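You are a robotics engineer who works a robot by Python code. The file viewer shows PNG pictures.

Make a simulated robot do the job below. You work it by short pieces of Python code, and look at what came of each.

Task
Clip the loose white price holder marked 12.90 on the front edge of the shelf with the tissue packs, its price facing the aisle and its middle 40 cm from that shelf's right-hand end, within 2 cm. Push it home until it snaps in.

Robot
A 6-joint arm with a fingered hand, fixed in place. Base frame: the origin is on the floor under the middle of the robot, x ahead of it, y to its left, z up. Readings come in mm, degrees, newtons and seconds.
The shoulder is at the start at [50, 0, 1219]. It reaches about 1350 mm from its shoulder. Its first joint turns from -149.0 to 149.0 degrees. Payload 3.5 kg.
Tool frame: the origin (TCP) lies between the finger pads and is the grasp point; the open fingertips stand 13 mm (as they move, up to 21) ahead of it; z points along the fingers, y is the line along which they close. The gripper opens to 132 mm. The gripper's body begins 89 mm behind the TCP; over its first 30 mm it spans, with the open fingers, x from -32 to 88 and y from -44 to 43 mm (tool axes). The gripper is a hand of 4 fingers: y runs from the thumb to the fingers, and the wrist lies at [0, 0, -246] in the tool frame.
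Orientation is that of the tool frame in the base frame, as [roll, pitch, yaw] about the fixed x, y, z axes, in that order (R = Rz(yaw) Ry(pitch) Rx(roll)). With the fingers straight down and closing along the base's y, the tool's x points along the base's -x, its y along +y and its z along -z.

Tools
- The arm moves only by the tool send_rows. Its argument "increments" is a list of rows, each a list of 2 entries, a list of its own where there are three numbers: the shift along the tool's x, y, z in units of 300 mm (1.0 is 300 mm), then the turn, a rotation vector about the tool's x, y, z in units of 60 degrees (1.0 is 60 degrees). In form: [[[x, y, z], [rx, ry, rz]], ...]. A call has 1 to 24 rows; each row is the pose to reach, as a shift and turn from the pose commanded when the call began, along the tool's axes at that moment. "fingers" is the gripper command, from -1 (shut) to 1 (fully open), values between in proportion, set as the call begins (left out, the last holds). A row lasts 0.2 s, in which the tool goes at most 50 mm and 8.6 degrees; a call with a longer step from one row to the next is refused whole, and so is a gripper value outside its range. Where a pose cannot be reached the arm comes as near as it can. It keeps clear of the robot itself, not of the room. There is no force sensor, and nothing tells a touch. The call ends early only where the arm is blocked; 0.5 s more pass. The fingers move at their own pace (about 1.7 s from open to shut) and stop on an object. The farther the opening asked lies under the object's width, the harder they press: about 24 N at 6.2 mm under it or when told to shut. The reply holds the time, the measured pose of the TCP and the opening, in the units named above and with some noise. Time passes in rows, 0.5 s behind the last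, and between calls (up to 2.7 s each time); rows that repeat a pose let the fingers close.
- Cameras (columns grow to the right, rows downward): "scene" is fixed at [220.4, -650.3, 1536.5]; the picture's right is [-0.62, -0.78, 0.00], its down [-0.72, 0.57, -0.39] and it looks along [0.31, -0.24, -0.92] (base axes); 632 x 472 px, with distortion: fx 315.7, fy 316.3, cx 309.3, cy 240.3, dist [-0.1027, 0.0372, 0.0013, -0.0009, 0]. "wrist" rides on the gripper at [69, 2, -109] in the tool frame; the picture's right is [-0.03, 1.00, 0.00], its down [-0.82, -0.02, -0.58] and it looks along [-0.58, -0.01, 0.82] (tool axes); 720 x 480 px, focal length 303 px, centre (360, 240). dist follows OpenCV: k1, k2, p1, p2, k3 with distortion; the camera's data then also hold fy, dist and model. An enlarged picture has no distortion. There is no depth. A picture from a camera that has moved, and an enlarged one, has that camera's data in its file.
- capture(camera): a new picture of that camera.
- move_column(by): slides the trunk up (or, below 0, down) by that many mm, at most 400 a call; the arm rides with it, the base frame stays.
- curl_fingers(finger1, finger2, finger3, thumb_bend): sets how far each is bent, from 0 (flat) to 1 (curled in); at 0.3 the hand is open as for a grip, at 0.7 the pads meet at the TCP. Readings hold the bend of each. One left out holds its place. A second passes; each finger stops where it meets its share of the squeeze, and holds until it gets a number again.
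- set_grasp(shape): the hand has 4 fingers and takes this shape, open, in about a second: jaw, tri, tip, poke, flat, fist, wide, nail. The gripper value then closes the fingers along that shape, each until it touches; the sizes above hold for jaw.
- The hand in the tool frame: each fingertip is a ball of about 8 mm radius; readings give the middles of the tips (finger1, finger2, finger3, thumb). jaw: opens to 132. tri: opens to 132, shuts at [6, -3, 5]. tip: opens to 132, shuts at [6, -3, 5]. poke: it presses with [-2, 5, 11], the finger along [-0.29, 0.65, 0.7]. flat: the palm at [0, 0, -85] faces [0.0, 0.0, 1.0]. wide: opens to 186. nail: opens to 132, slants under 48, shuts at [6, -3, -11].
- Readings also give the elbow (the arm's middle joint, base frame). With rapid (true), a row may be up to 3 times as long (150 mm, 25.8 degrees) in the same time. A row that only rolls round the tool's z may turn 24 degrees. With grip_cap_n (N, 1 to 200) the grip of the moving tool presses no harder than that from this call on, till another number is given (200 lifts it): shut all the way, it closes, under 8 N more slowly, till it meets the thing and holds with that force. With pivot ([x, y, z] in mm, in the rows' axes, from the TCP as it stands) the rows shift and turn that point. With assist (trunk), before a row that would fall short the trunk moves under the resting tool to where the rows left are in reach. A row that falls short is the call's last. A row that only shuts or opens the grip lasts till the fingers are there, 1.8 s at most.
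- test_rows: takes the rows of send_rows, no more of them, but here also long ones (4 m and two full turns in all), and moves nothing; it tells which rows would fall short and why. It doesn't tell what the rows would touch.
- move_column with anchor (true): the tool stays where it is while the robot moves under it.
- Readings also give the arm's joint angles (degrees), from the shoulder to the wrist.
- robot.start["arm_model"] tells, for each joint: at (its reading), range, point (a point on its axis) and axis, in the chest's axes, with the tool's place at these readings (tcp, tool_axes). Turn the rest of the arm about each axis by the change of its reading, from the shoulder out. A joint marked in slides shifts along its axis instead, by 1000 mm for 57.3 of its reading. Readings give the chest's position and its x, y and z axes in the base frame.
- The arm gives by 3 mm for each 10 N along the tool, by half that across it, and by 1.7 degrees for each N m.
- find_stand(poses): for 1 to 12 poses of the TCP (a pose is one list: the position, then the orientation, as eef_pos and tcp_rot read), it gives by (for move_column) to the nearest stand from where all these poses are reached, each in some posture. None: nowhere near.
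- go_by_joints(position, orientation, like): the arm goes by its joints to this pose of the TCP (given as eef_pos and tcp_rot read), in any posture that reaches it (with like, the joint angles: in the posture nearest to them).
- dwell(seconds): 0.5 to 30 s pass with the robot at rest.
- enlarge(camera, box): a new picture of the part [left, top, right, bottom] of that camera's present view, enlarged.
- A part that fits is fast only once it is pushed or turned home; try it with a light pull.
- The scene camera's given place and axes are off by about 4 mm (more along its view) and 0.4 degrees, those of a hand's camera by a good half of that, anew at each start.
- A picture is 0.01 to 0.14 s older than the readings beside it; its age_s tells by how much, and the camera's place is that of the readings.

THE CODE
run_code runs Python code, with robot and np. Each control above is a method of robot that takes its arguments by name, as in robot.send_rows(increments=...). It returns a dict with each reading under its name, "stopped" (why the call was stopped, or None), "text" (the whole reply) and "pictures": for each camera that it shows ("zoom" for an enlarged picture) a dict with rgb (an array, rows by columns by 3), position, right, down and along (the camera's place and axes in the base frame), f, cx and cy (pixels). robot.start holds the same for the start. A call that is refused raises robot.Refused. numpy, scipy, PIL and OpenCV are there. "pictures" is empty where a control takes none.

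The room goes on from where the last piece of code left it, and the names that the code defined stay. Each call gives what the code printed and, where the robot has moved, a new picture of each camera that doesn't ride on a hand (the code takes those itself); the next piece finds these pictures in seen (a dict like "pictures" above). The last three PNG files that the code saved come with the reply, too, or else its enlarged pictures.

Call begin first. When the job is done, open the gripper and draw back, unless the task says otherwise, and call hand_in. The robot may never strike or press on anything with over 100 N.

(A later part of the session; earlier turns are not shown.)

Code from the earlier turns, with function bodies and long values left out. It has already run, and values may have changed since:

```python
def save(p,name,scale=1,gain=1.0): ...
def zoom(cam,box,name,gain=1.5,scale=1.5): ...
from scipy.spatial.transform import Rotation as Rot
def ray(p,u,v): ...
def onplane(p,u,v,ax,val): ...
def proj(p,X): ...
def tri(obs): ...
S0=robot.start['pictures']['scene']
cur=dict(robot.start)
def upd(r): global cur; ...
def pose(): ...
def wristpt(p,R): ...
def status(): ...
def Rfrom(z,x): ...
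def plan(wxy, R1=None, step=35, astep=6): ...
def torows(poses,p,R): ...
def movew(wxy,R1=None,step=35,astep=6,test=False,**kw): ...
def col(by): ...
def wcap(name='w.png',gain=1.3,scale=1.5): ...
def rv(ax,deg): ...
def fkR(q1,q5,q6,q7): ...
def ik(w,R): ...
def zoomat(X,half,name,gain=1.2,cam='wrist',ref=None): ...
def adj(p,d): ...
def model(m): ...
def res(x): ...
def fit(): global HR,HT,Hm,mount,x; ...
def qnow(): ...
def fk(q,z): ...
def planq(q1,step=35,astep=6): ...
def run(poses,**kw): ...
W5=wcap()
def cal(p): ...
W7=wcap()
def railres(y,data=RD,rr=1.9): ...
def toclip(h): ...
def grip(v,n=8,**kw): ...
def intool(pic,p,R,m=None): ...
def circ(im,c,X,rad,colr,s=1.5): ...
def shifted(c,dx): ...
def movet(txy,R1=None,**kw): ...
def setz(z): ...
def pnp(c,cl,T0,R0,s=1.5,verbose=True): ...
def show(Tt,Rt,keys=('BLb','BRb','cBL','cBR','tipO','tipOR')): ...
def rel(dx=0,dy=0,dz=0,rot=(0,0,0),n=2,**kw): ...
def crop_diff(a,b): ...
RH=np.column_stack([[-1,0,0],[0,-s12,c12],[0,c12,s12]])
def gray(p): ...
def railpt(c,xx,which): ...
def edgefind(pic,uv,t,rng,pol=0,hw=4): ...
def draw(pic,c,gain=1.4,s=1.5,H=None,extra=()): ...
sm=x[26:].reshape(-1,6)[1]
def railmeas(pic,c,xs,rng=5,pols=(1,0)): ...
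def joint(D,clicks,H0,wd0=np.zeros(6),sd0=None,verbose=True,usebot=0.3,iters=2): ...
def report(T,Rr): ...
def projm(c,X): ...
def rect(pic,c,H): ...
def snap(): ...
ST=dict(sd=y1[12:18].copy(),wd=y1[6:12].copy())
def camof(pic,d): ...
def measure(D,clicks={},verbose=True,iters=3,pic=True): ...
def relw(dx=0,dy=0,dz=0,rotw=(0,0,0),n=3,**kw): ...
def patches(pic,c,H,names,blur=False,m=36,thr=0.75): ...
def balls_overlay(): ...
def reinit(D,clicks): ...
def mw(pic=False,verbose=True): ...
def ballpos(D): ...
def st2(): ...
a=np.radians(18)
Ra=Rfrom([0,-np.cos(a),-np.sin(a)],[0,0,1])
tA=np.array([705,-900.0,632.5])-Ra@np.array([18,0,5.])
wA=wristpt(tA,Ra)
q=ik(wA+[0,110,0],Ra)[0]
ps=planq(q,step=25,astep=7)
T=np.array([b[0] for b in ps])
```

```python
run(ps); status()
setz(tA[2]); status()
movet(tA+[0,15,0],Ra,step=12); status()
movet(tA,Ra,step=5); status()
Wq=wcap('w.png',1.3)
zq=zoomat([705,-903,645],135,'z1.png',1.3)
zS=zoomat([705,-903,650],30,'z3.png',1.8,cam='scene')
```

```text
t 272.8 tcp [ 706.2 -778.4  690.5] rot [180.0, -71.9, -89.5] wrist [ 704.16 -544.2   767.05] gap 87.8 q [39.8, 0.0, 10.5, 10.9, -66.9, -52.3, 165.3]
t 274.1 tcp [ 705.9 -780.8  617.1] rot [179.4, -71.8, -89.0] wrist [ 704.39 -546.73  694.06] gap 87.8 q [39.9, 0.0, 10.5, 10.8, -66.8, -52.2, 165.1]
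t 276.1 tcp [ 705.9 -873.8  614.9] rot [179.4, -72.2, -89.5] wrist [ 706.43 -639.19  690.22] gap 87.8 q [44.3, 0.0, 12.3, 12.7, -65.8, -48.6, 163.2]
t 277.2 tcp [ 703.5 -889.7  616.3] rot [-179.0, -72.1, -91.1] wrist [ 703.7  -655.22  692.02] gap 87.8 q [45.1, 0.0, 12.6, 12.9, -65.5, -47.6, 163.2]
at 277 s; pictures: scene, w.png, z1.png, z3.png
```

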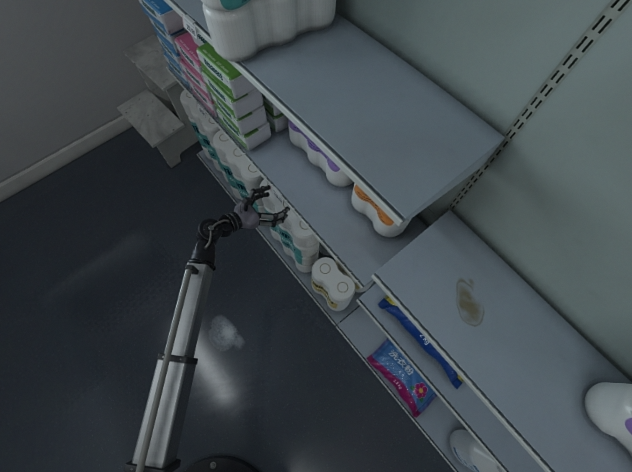

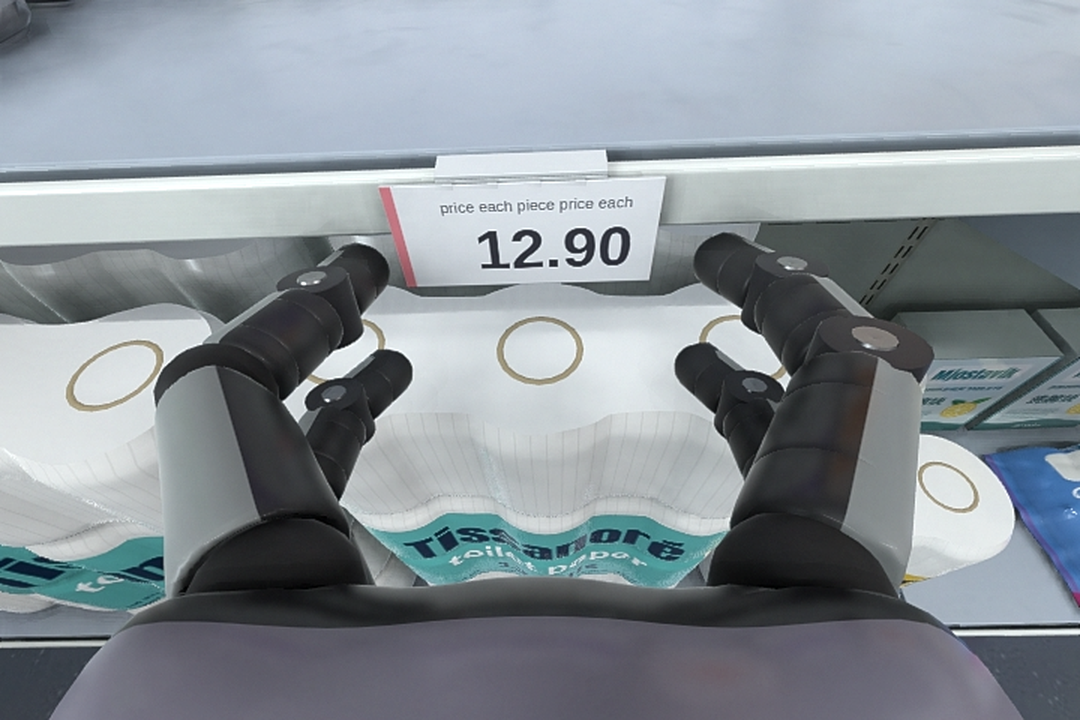

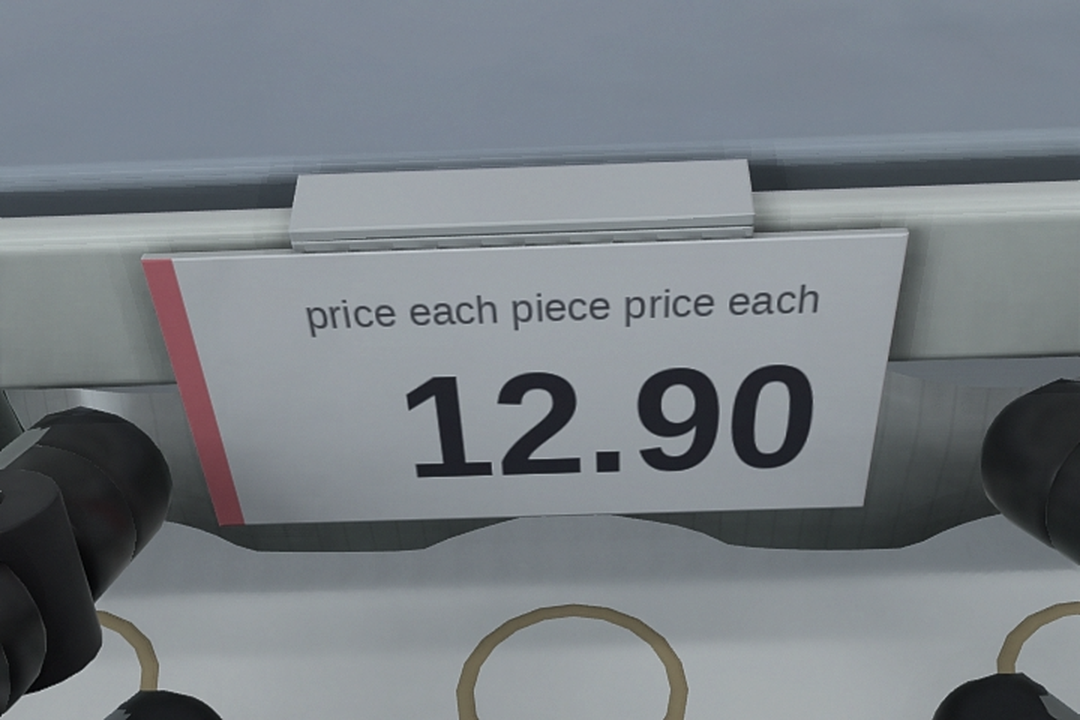

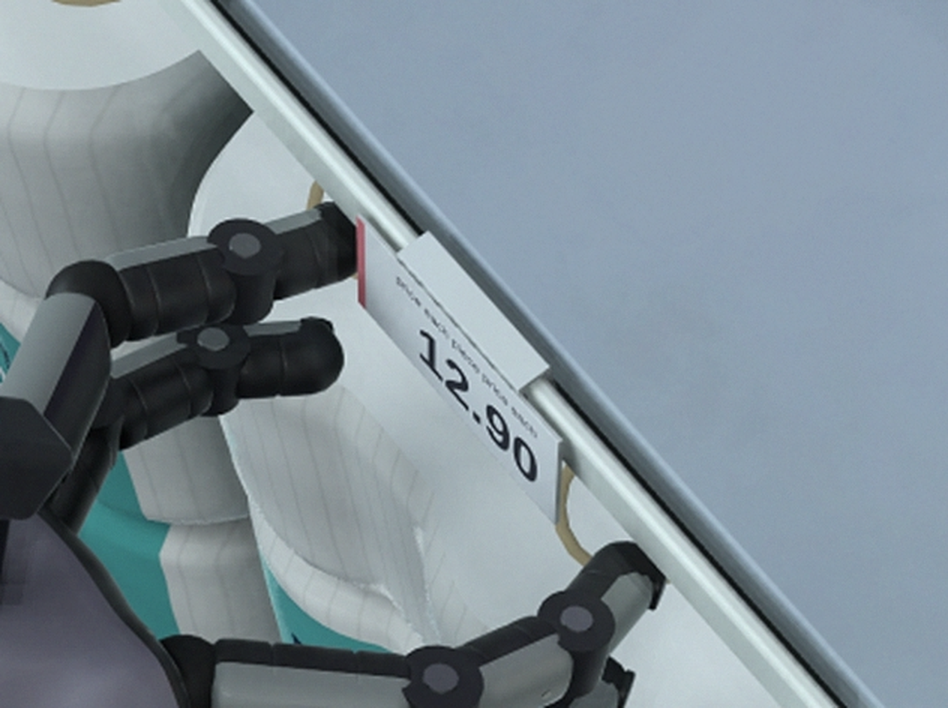

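```python
def snap():
    D={}; p,R=pose(); D['p'],D['R']=p,R
    for k,b in dict(wa=[60,60,270,200],wb=[440,50,650,190],wh=[225,55,495,235]).items(): D[k]=robot.enlarge(camera='wrist',box=b)['pictures']['zoom']
    u,v=proj(S0,[703,-903,662])
    D['s']=robot.enlarge(camera='scene',box=[int(u-30),int(v-22),int(u+30),int(v+23)])['pictures']['zoom']
    return D
XS=dict(wa=np.arange(748,815,4),wb=np.arange(600,662,4),wh=[],s=np.r_[np.arange(600,665,3),np.arange(745,815,3)])
ST['H']=(np.array([705,-904.0,658.0]),Rot.from_rotvec([np.radians(-4.3),0,0]).as_matrix()@RH)
CAMT=np.array([72.1,1.9,-115.8])
def tips(D):
    cw=adj(D['wh'],mount+ST['wd']/0.7); p,R=pose(); T,Rr=ST['H']
    for nm,f in zip(('f1','f2','f3','th'),cur['fingertips']):
        if nm in('f1','th'):
            X=cw['position']+R@(np.array(f)-CAMT); print(nm,'world',X,'in plate frame',Rr.T@(X-T),'by readings',Rr.T@(p+R@np.array(f)-T))
D,H=mw(pic=True); tips(D)
```

```text
cost 2.6 151 patches 9 ['d2', 'd9', 'd0', 'p4', 'p5'] in-hand change [-1.67  0.61 -0.61  0.28  0.08  0.05] wd [ 0.41  0.2   0.41 -0.03 -0.16  0.06]
end -21 mouth y offset -0.18 back tip above rail -8.49 front tip -7.91 to seat 0.09
end 21 mouth y offset -0.28 back tip above rail -8.58 front tip -7.99 to seat 0.00
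x 706.5355094880916 rot err (base xyz) [-4.55 -0.13  0.13]
f1 world [ 650.43 -901.83  630.61] in plate frame [ 56.16 -26.92  -2.  ] by readings [ 55.5  -26.51  -1.17]
th world [ 755.12 -902.03  631.93] in plate frame [-48.54 -25.77  -2.31] by readings [-49.2  -25.36  -1.48]
at 277 s; pictures: o2.png, z1.png
```

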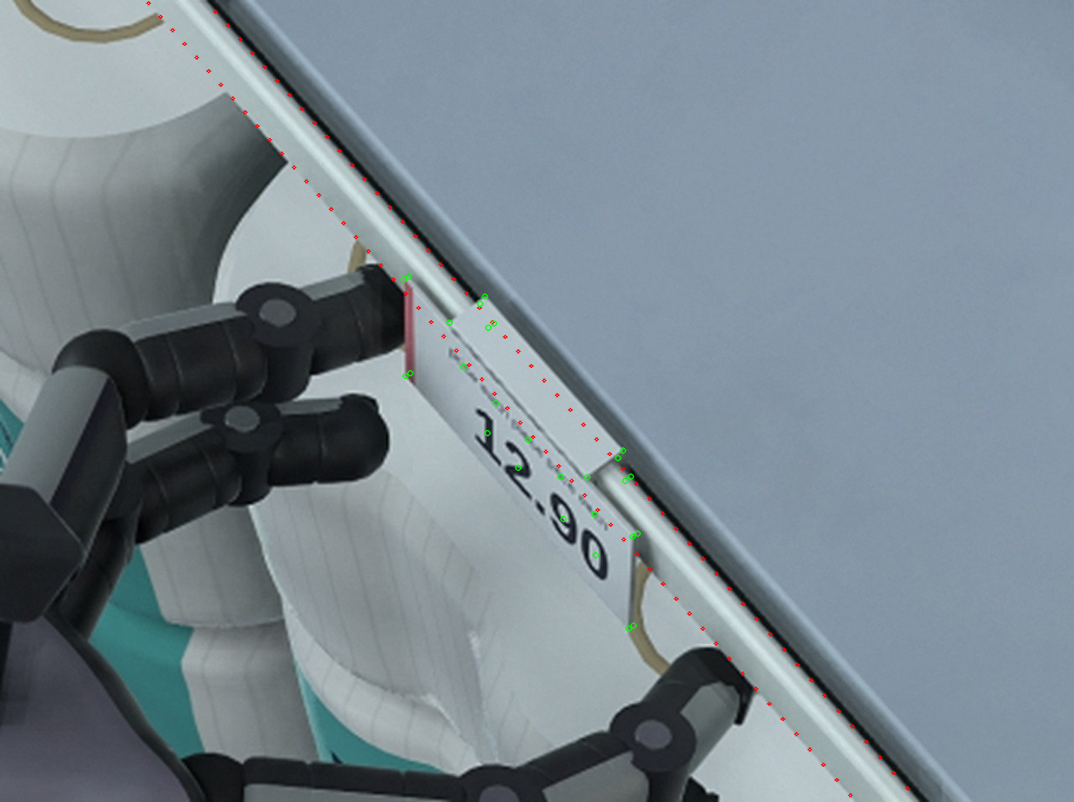

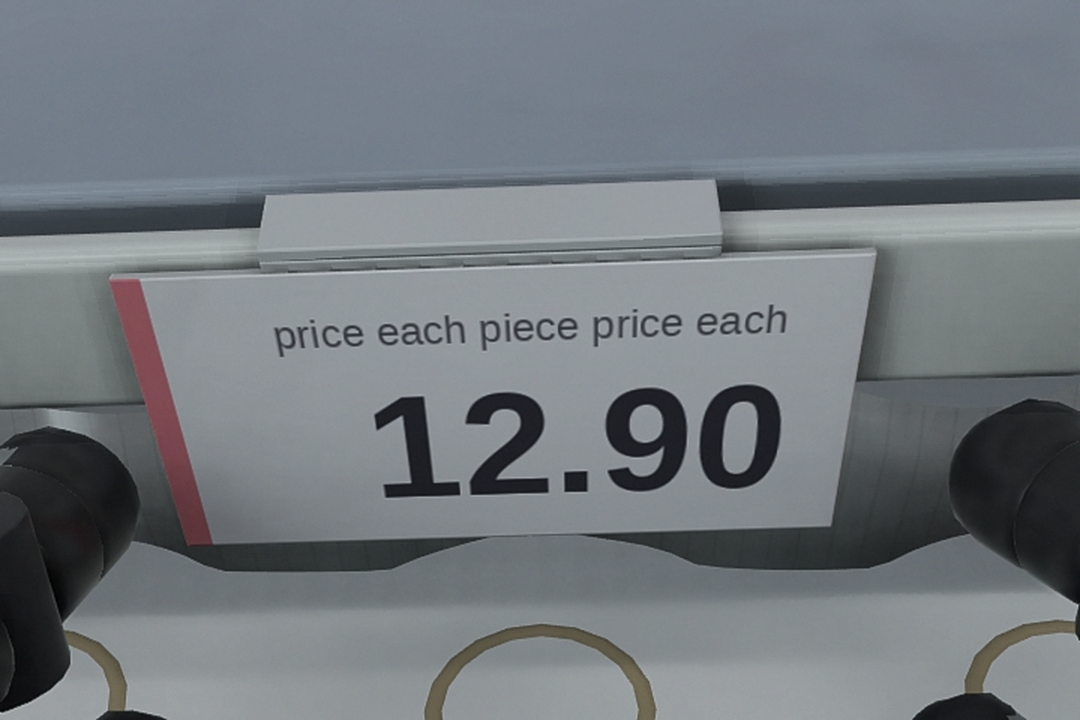

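```python
relw(dx=3.5,dy=1.3); col(1.0); status()
D,H=mw(); tips(D)
```

```text
t 278.5 tcp [ 706.5 -886.8  616.8] rot [-179.0, -72.3, -91.1] wrist [ 706.71 -652.06  691.7 ] gap 87.8 q [44.9, 0.0, 12.6, 13.0, -65.8, -47.8, 163.5]
cost 2.7 151 patches 9 ['d2', 'd9', 'd0', 'p4', 'p5'] in-hand change [ 0.05 -0.43 -0.75  0.11 -0.08  0.12] wd [ 0.38  0.31  0.7  -0.06 -0.12  0.03]
end -21 mouth y offset -0.17 back tip above rail -8.48 front tip -7.90 to seat 0.09
end 21 mouth y offset -0.27 back tip above rail -8.57 front tip -7.99 to seat 0.01
x 706.3313977504071 rot err (base xyz) [-4.59 -0.12  0.13]
f1 world [ 653.47 -899.7   631.34] in plate frame [ 52.91 -26.48   0.2 ] by readings [ 52.28 -26.37   1.82]
th world [ 758.16 -899.9   632.65] in plate frame [-51.79 -25.33  -0.09] by readings [-52.42 -25.21   1.53]
at 279 s; pictures: scene, 496_zoom.png, 497_zoom.png, 498_zoom.png
```

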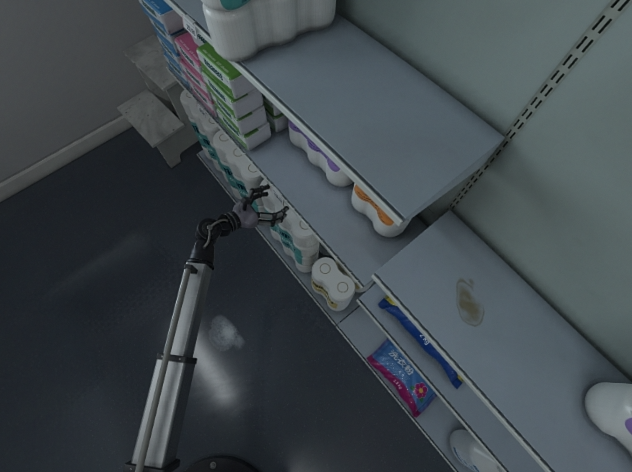

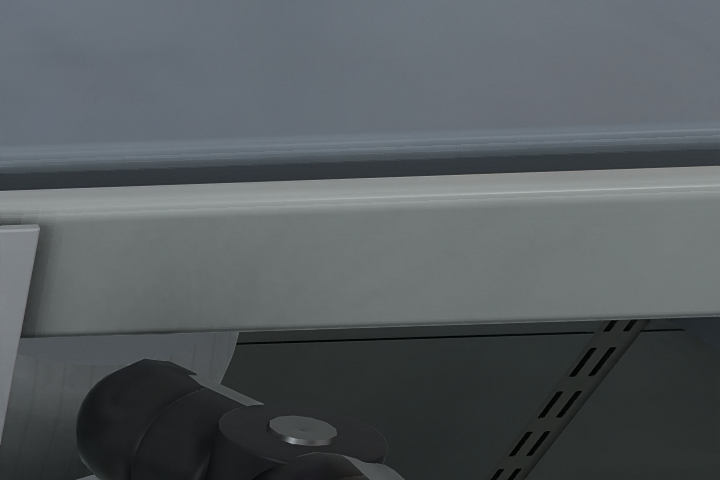

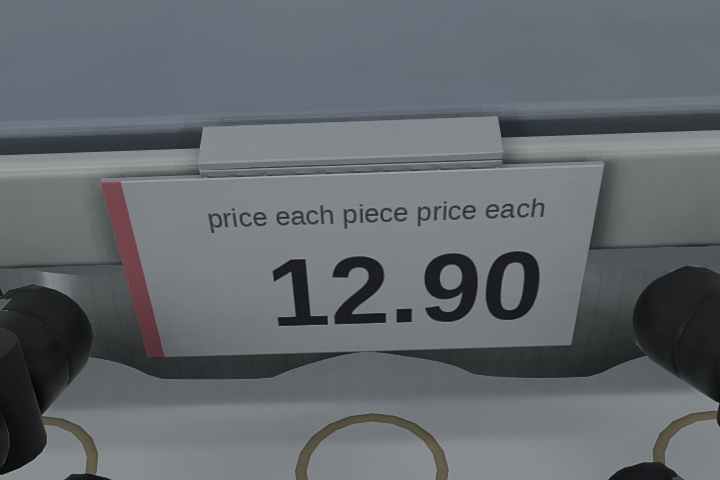

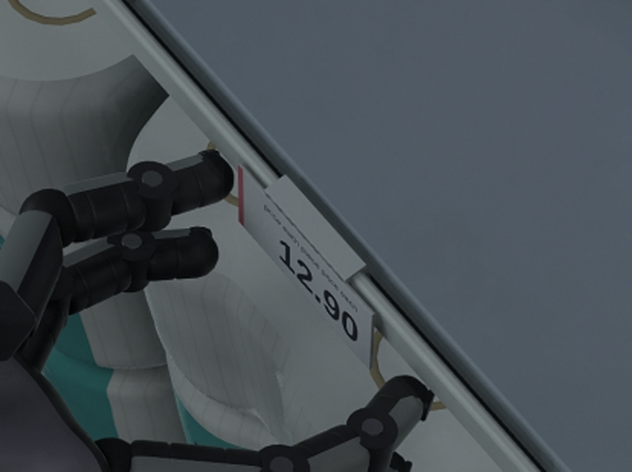

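```python
grip(-1,n=12,grip_cap_n=10); st2(); print(cur['bend'])
D,H=mw(pic=True); tips(D); Wq=wcap('w.png',1.3)
```

```text
tcp [ 706.6 -886.7  616.8] rot [-179.0, -72.3, -91.1] chest z 692.1 tcp-chest -75.3 q [-65.8, -47.8, 163.5] gap 42.5 [[17.9, 38.7, 4.7], [-17.5, 7.0, 5.2], [-17.6, -4.3, 4.7], [17.7, -41.5, 5.3]]
[0.51, 0.71, 0.72, 0.5]
cost 2.7 151 patches 9 ['d2', 'd9', 'd0', 'p4', 'p5'] in-hand change [-1.03 -0.41 -0.9  -2.28 -0.05 -0.01] wd [ 0.44  0.23  0.74 -0.07 -0.13  0.03]
end -21 mouth y offset 0.15 back tip above rail -8.62 front tip -7.81 to seat 0.09
end 21 mouth y offset 0.05 back tip above rail -8.79 front tip -7.98 to seat -0.08
x 707.148653798386 rot err (base xyz) [-2.25 -0.23  0.13]
f1 world [ 667.1  -898.21  631.91] in plate frame [ 40.14 -26.23   0.62] by readings [ 39.44 -26.22   2.34]
th world [ 747.3  -898.92  631.97] in plate frame [-40.06 -26.34  -0.32] by readings [-40.75 -26.33   1.39]
at 282 s; pictures: scene, o2.png, z1.png, w.png
```

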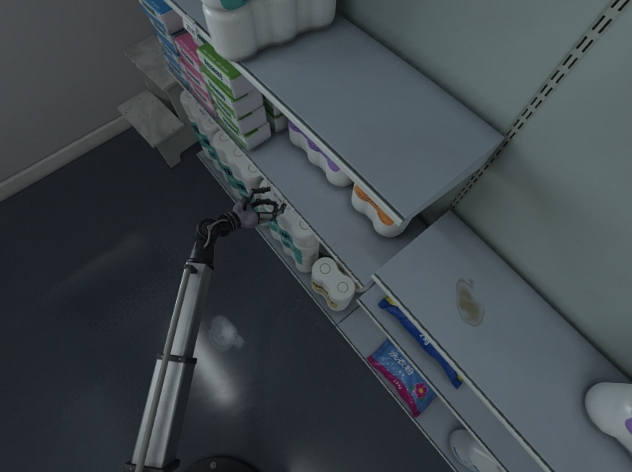

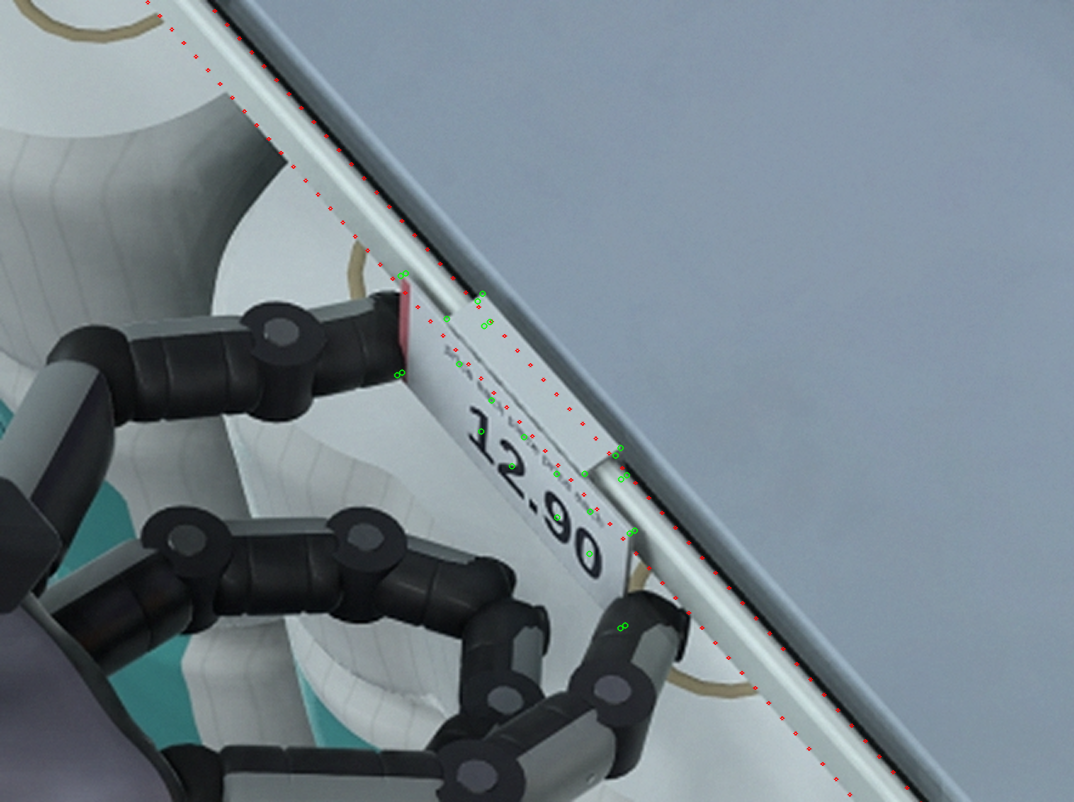

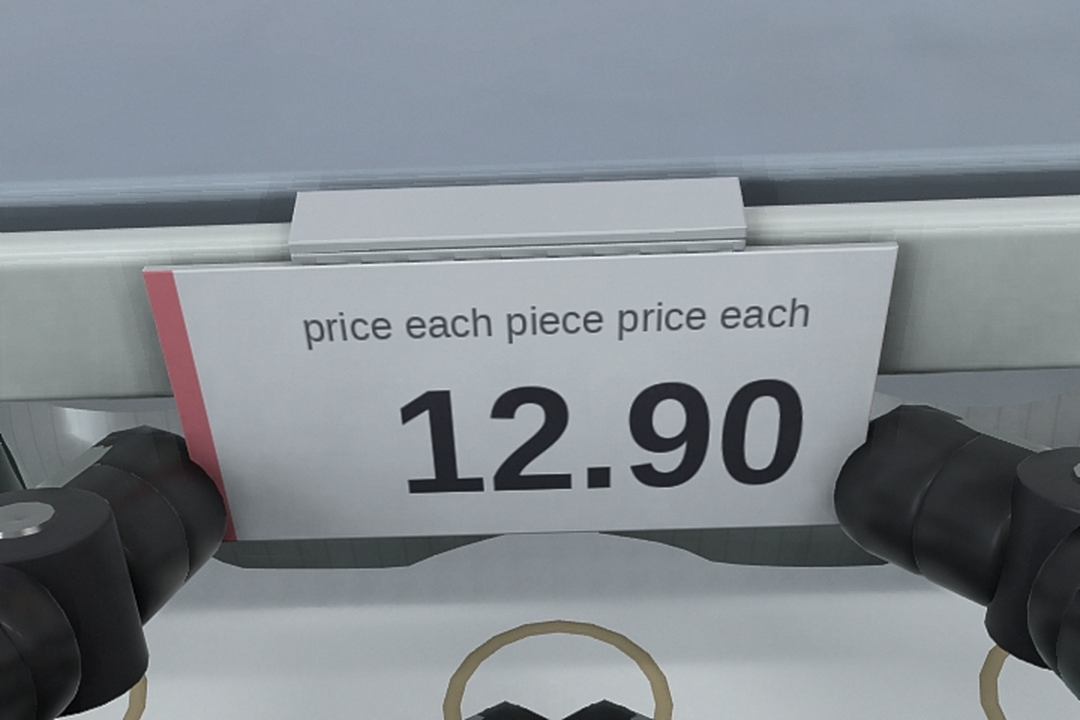

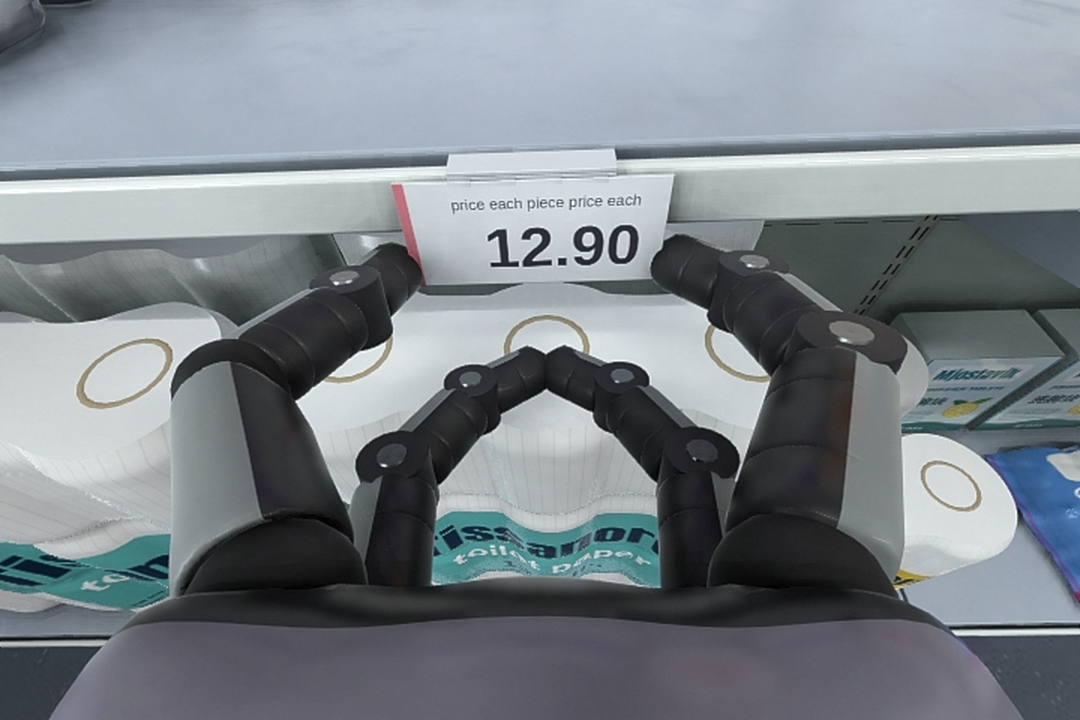

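```python
col(2.5); upd(robot.dwell(seconds=0.7)); st2()
D,H=mw(pic=True); tips(D)
```

```text
tcp [ 706.2 -887.8  618.8] rot [-179.0, -72.3, -91.1] chest z 694.1 tcp-chest -75.3 q [-65.8, -47.8, 163.5] gap 42.5 [[17.9, 38.7, 4.7], [-17.5, 7.0, 5.2], [-17.6, -4.3, 4.7], [17.7, -41.5, 5.3]]
cost 2.6 151 patches 9 ['d2', 'd9', 'd0', 'p4', 'p5'] in-hand change [ 1.13 -0.76 -2.93 -0.1  -0.18  0.02] wd [ 0.16 -0.89  0.83  0.01 -0.08 -0.07]
end -21 mouth y offset 0.08 back tip above rail -5.99 front tip -5.17 to seat 2.73
end 21 mouth y offset 0.02 back tip above rail -6.14 front tip -5.32 to seat 2.58
x 705.9902826007028 rot err (base xyz) [-2.16 -0.2   0.07]
f1 world [ 666.16 -898.37  634.74] in plate frame [ 39.92 -26.06   0.46] by readings [ 38.68 -26.71   1.11]
th world [ 746.36 -899.09  634.79] in plate frame [-40.28 -26.15  -0.39] by readings [-41.52 -26.79   0.26]
at 284 s; pictures: scene, o2.png, z1.png
```

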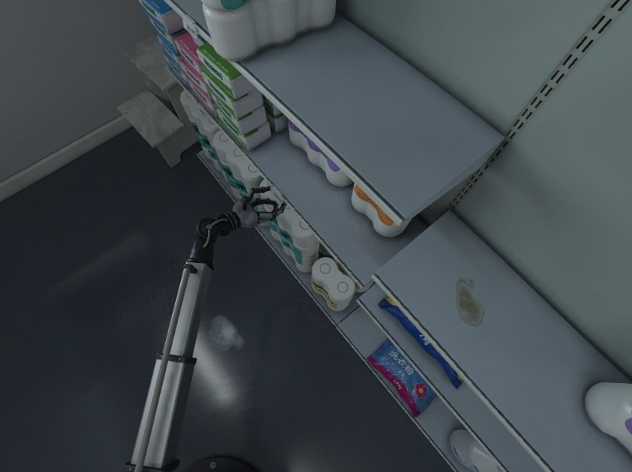

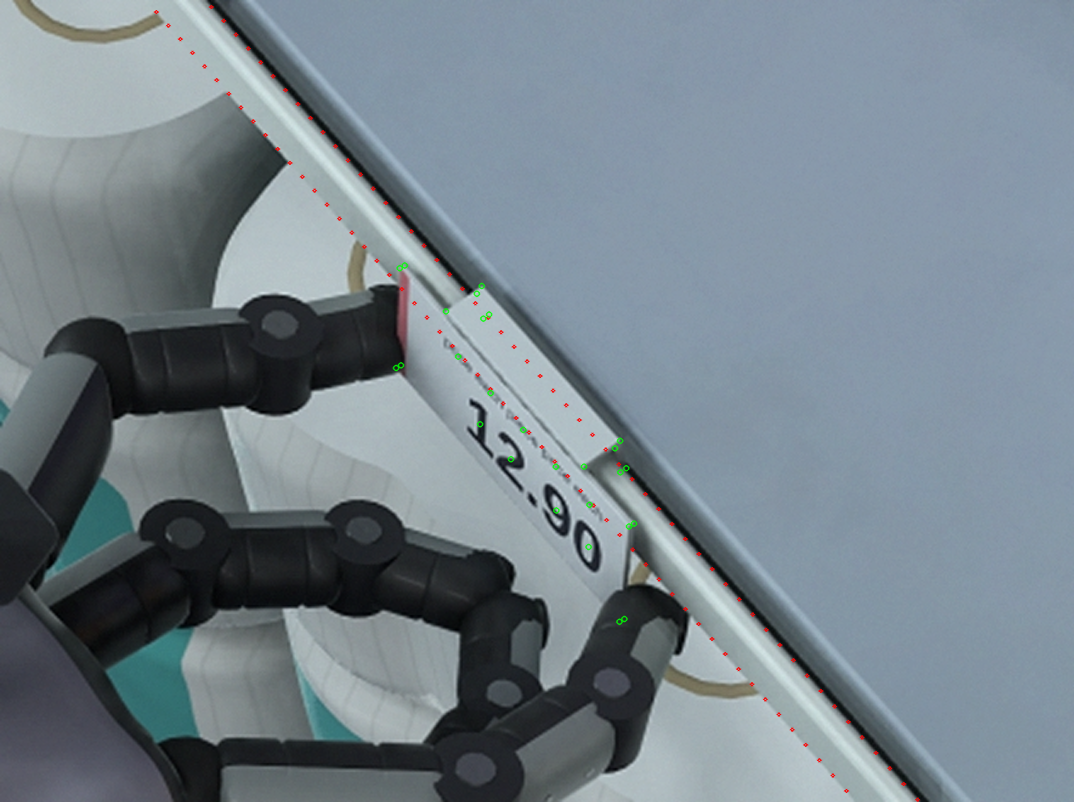

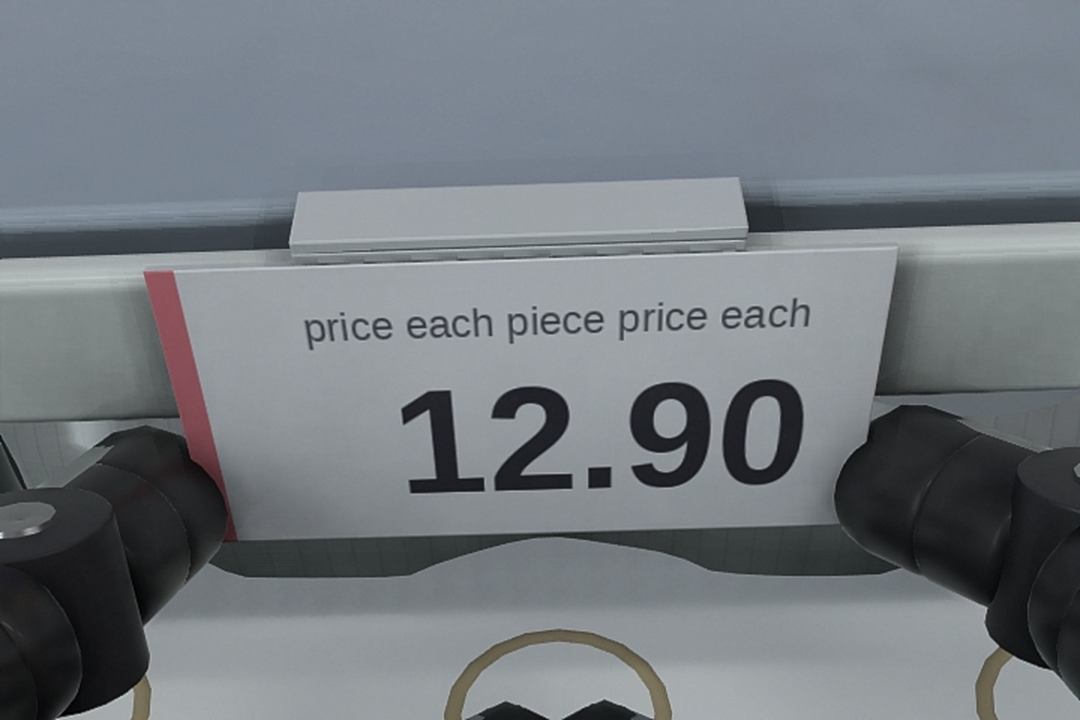

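```python
grip(0.25,n=8); st2()
ST['H']=(ST['H'][0]-[0,0,2.6],ST['H'][1])
D,H=mw(); tips(D)
grip(-1,n=12,grip_cap_n=20); st2()
D,H=mw(pic=True); tips(D)
```

```text
tcp [ 706.2 -887.8  618.8] rot [-179.0, -72.3, -91.1] chest z 694.1 tcp-chest -75.3 q [-65.8, -47.8, 163.5] gap 84.8 [[18.5, 50.1, 5.1], [-18.1, 48.8, 5.4], [-18.8, -49.5, 6.0], [18.0, -50.3, 4.9]]
cost 2.3 151 patches 9 ['d2', 'd9', 'd0', 'p4', 'p5'] in-hand change [-0.32  0.91 -0.59  1.15 -0.12  0.11] wd [ 0.19 -0.87  0.83  0.03 -0.08 -0.07]
end -21 mouth y offset -0.21 back tip above rail -8.62 front tip -7.92 to seat 0.03
end 21 mouth y offset -0.27 back tip above rail -8.69 front tip -7.98 to seat -0.03
x 706.338977256102 rot err (base xyz) [-3.34 -0.09  0.08]
f1 world [ 654.73 -898.89  635.11] in plate frame [ 51.64 -22.96   1.11] by readings [ 50.38 -23.57   1.76]
th world [ 755.13 -898.8   635.23] in plate frame [-48.76 -22.99   1.04] by readings [-50.02 -23.6    1.69]
tcp [ 706.7 -883.1  620.5] rot [-178.8, -72.5, -91.0] chest z 694.1 tcp-chest -73.6 q [-66.0, -47.6, 163.7] gap 34.5 [[18.2, 27.7, 3.4], [-18.0, 4.4, 4.1], [-17.7, -5.4, 4.5], [17.3, -33.1, 4.1]]
cost 2.9 147 patches 8 ['d2', 'd9', 'p4', 'p5'] in-hand change [-2.22  0.78 -0.77  1.24 -0.27  0.06] wd [ 0.47 -0.65  0.76 -0.02 -0.11  0.01]
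end -21 mouth y offset -0.31 back tip above rail -8.49 front tip -7.91 to seat 0.09
end 21 mouth y offset -0.22 back tip above rail -8.55 front tip -7.97 to seat 0.03
x 708.3107576284312 rot err (base xyz) [-4.56 -0.08 -0.12]
f1 world [ 679.02 -893.54  636.58] in plate frame [ 29.34 -22.14   6.83] by readings [ 29.44 -22.27   8.48]
th world [ 739.82 -893.78  635.89] in plate frame [-31.46 -22.89   6.61] by readings [-31.36 -23.02   8.26]
at 290 s; pictures: scene, o2.png, z1.png
```

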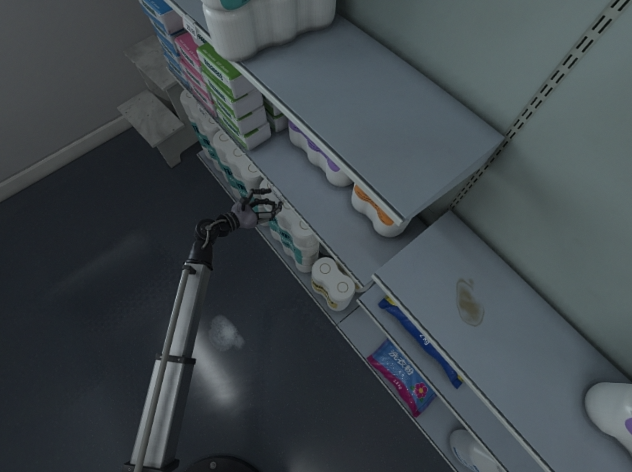

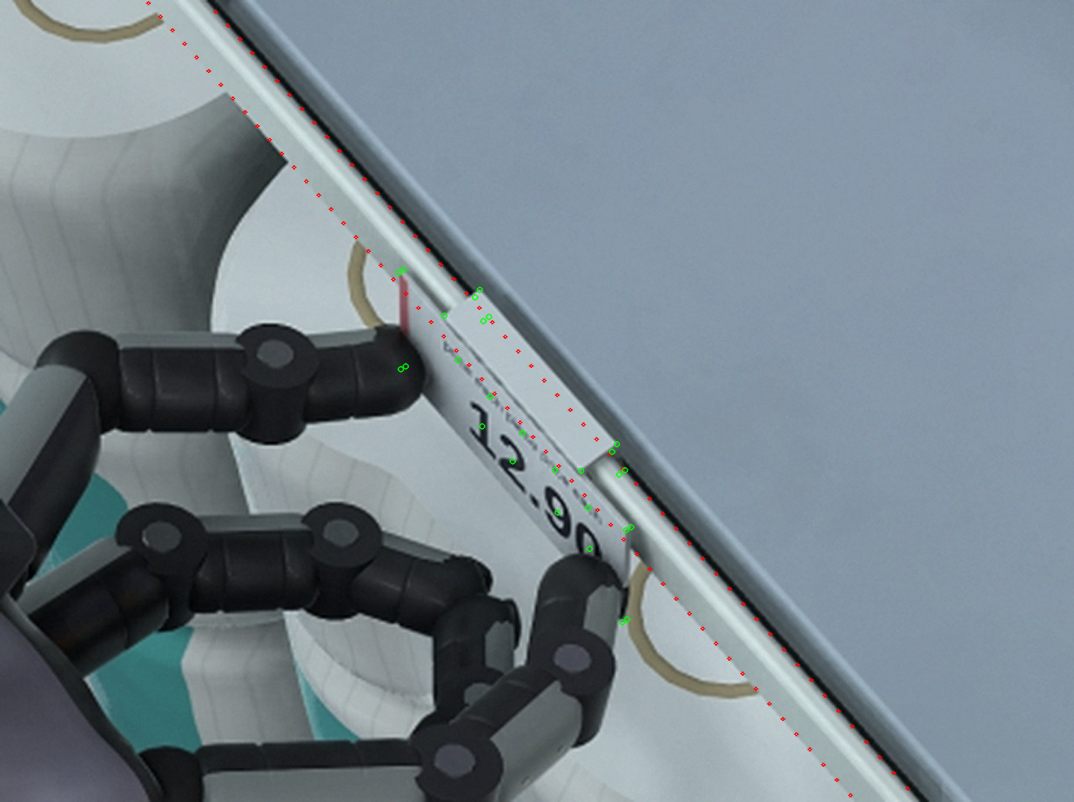

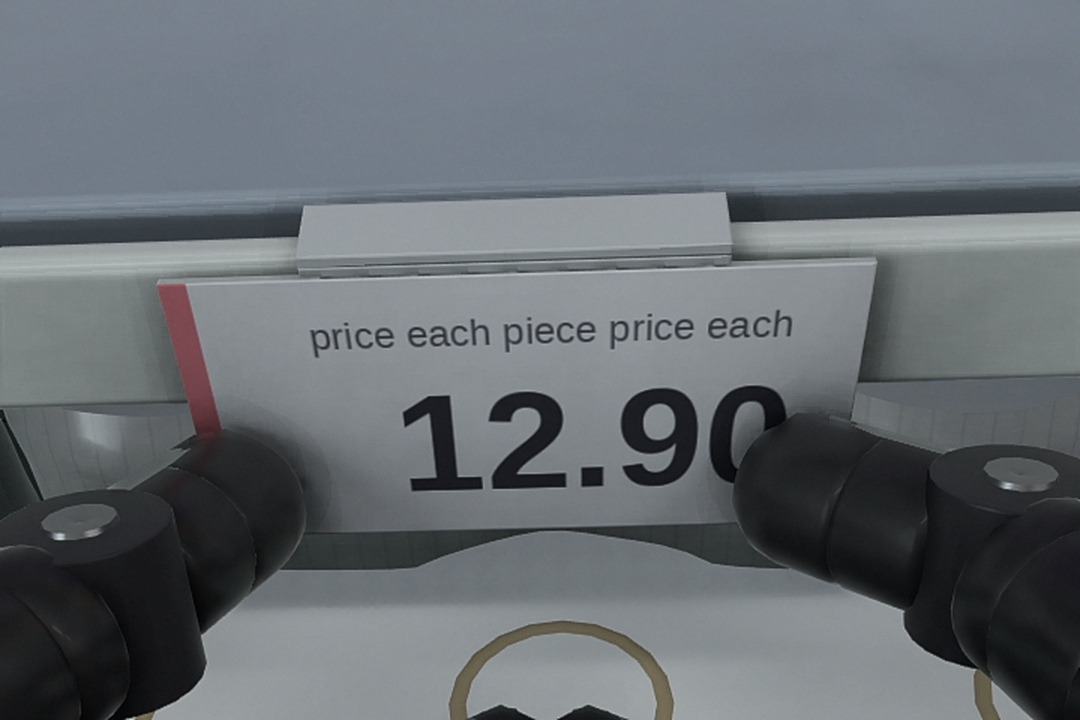

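```python
relw(dy=10,n=3,fingers=-0.3); grip(0.3,n=10,grip_cap_n=10); st2()
D,H=mw(pic=True); tips(D)
```

```text
tcp [ 706.5 -877.   619. ] rot [-179.1, -72.3, -91.1] chest z 694.1 tcp-chest -75.1 q [-65.9, -48.3, 163.8] gap 84.4 [[17.8, 50.1, 5.3], [-17.8, 50.9, 4.6], [-18.6, -51.0, 6.1], [19.5, -49.9, 5.5]]
cost 1.6 138 patches 9 ['d2', 'd9', 'd0', 'p4', 'p5'] in-hand change [ 4.38  0.06 -0.72  0.02  0.17  0.09] wd [ 0.08 -0.13  0.65  0.01 -0.03  0.04]
end -21 mouth y offset -0.24 back tip above rail -8.52 front tip -7.94 to seat 0.06
end 21 mouth y offset -0.27 back tip above rail -8.56 front tip -7.98 to seat 0.02
x 703.8667319267196 rot err (base xyz) [-4.59 -0.06  0.04]
f1 world [ 654.93 -887.68  634.2 ] in plate frame [ 48.95 -25.22  12.44] by readings [ 47.6  -25.37  12.85]
th world [ 754.92 -888.81  636.24] in plate frame [-51.04 -23.15  11.49] by readings [-52.39 -23.31  11.9 ]
at 294 s; pictures: scene, o2.png, z1.png
```

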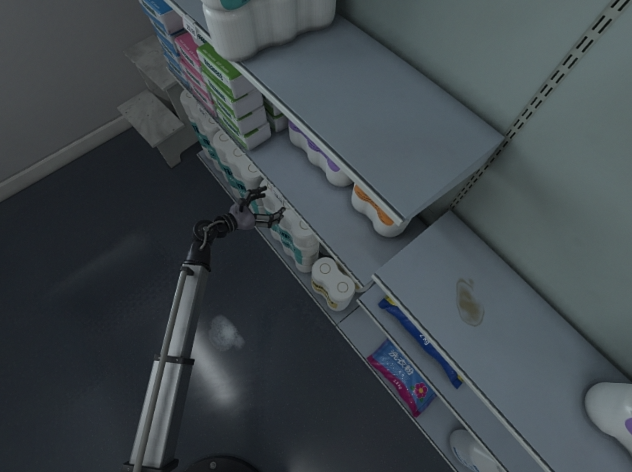

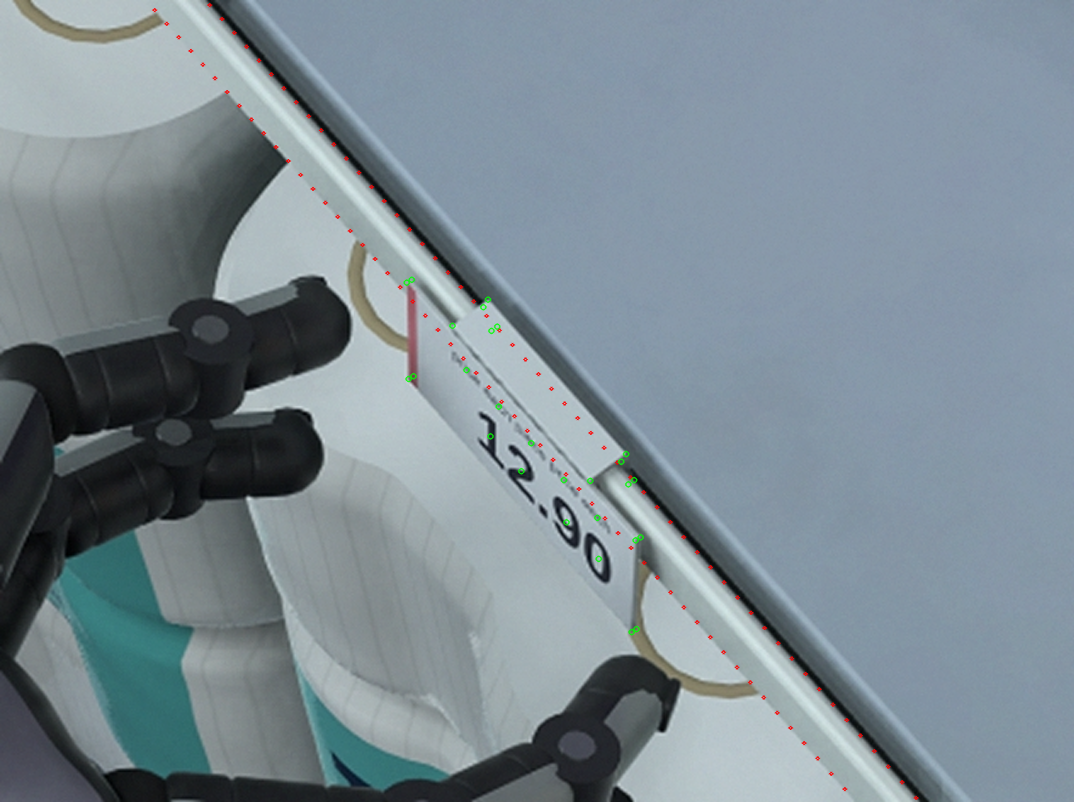

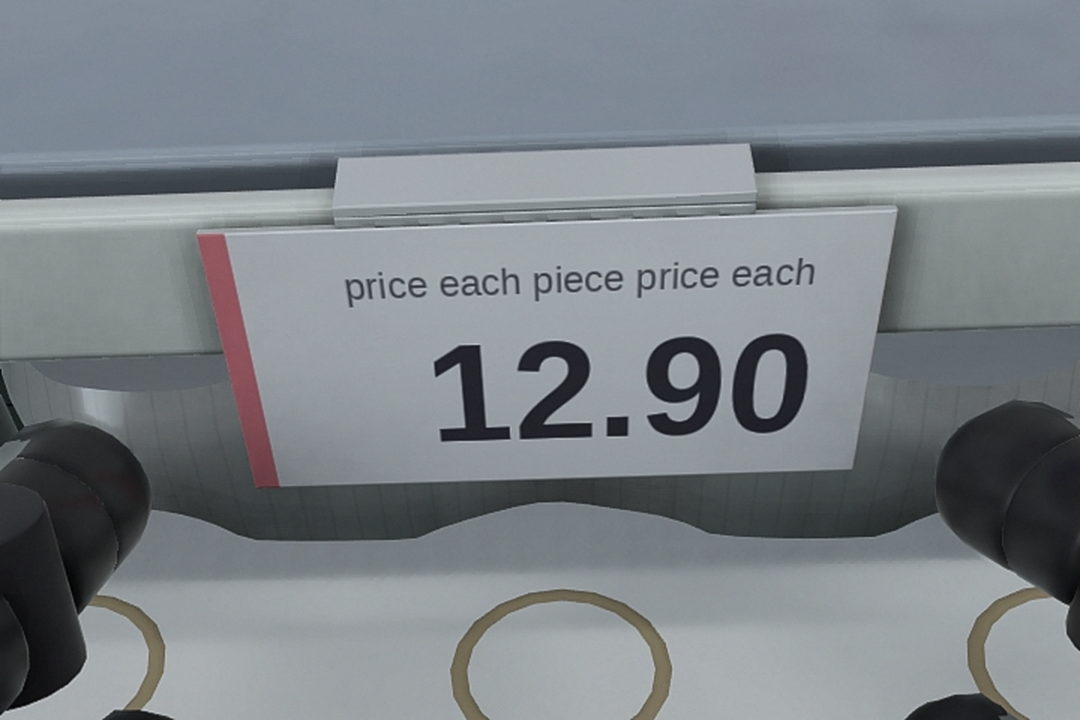

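```python
relw(dy=90,n=8); grip(-1,n=10,grip_cap_n=200); col(260); status(); print(cur['fingertips'])
a=np.radians(72); Rq=Rfrom([0,-np.cos(a),-np.sin(a)],[0,0,1])
tQ=np.array([704,-908.6,660+11.2+10])-Rq@np.array([18,0,5.]); wQ=wristpt(tQ,Rq); print(tQ,wQ,ik(wQ,Rq)[0])
q=ik(wQ+[0,110,0],Rq)[0]; print(q,qnow())
ps=planq(q,step=25,astep=5); T=np.array([b[0] for b in ps]); print(len(ps),T.min(0),T.max(0))
run(ps); status()
print('purple front',onplane(cal(W7),540/1.5,143/1.5,2,659),'upper rail',tri([(adj(S0,sm),402,222),(cal(W5),654/1.5,210/1.5)])[0] if False else onplane(adj(S0,sm),402,222,1,-906))
```

```text
t 304.2 tcp [ 705.6 -788.6  877.9] rot [-178.9, -72.3, -91.2] wrist [ 705.79 -553.86  952.8 ] gap 0.2 q [40.2, 0.0, 10.7, 11.0, -67.4, -52.1, 166.0]
[[17.9, 4.0, 5.4], [-18.1, 5.3, 5.1], [-17.5, -4.8, 5.5], [17.7, -4.8, 3.4]]
[ 704.   -889.94  680.39] [ 704.   -813.79  914.73] [  51.15 1044.96  -11.52  -76.07  130.26]
[ 47.03 961.77 -12.49 -76.93 134.4 ] [ 40.12 859.53 -67.37 -52.17 166.01]
12 [ 686.49 -804.91  718.46] [ 704.   -779.94  861.39]
t 307.2 tcp [ 704.  -776.6  721.4] rot [-180.0, -17.3, -89.7] wrist [ 703.62 -703.33  956.65] gap 0.2 q [47.1, 0.0, 13.6, 14.0, -12.0, -77.3, 133.9]
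purple front [  699.06 -1071.34   659.  ] upper rail [ 304.24 -906.   1079.36]
at 307 s; pictures: scene
```

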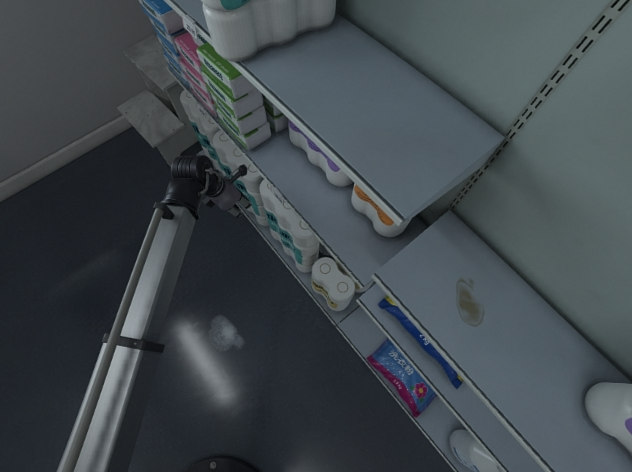

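```python
setz(tQ[2]+5); movet(tQ,Rq,step=15); st2()
Wq=wcap('w.png',1.3)
zq=zoomat([704,-906,660],150,'z1.png',1.3)
zS=zoomat([705,-903,660],30,'z3.png',1.8,cam='scene')
```

```text
tcp [ 704.7 -890.7  684.4] rot [179.9, -17.8, -90.0] chest z 920.3 tcp-chest -235.9 q [-11.3, -76.2, 130.2] gap 0.2 [[17.9, 4.0, 5.4], [-18.1, 5.3, 5.1], [-17.5, -4.8, 5.5], [17.7, -4.8, 3.4]]
at 310 s; pictures: scene, w.png, z1.png, z3.png
```

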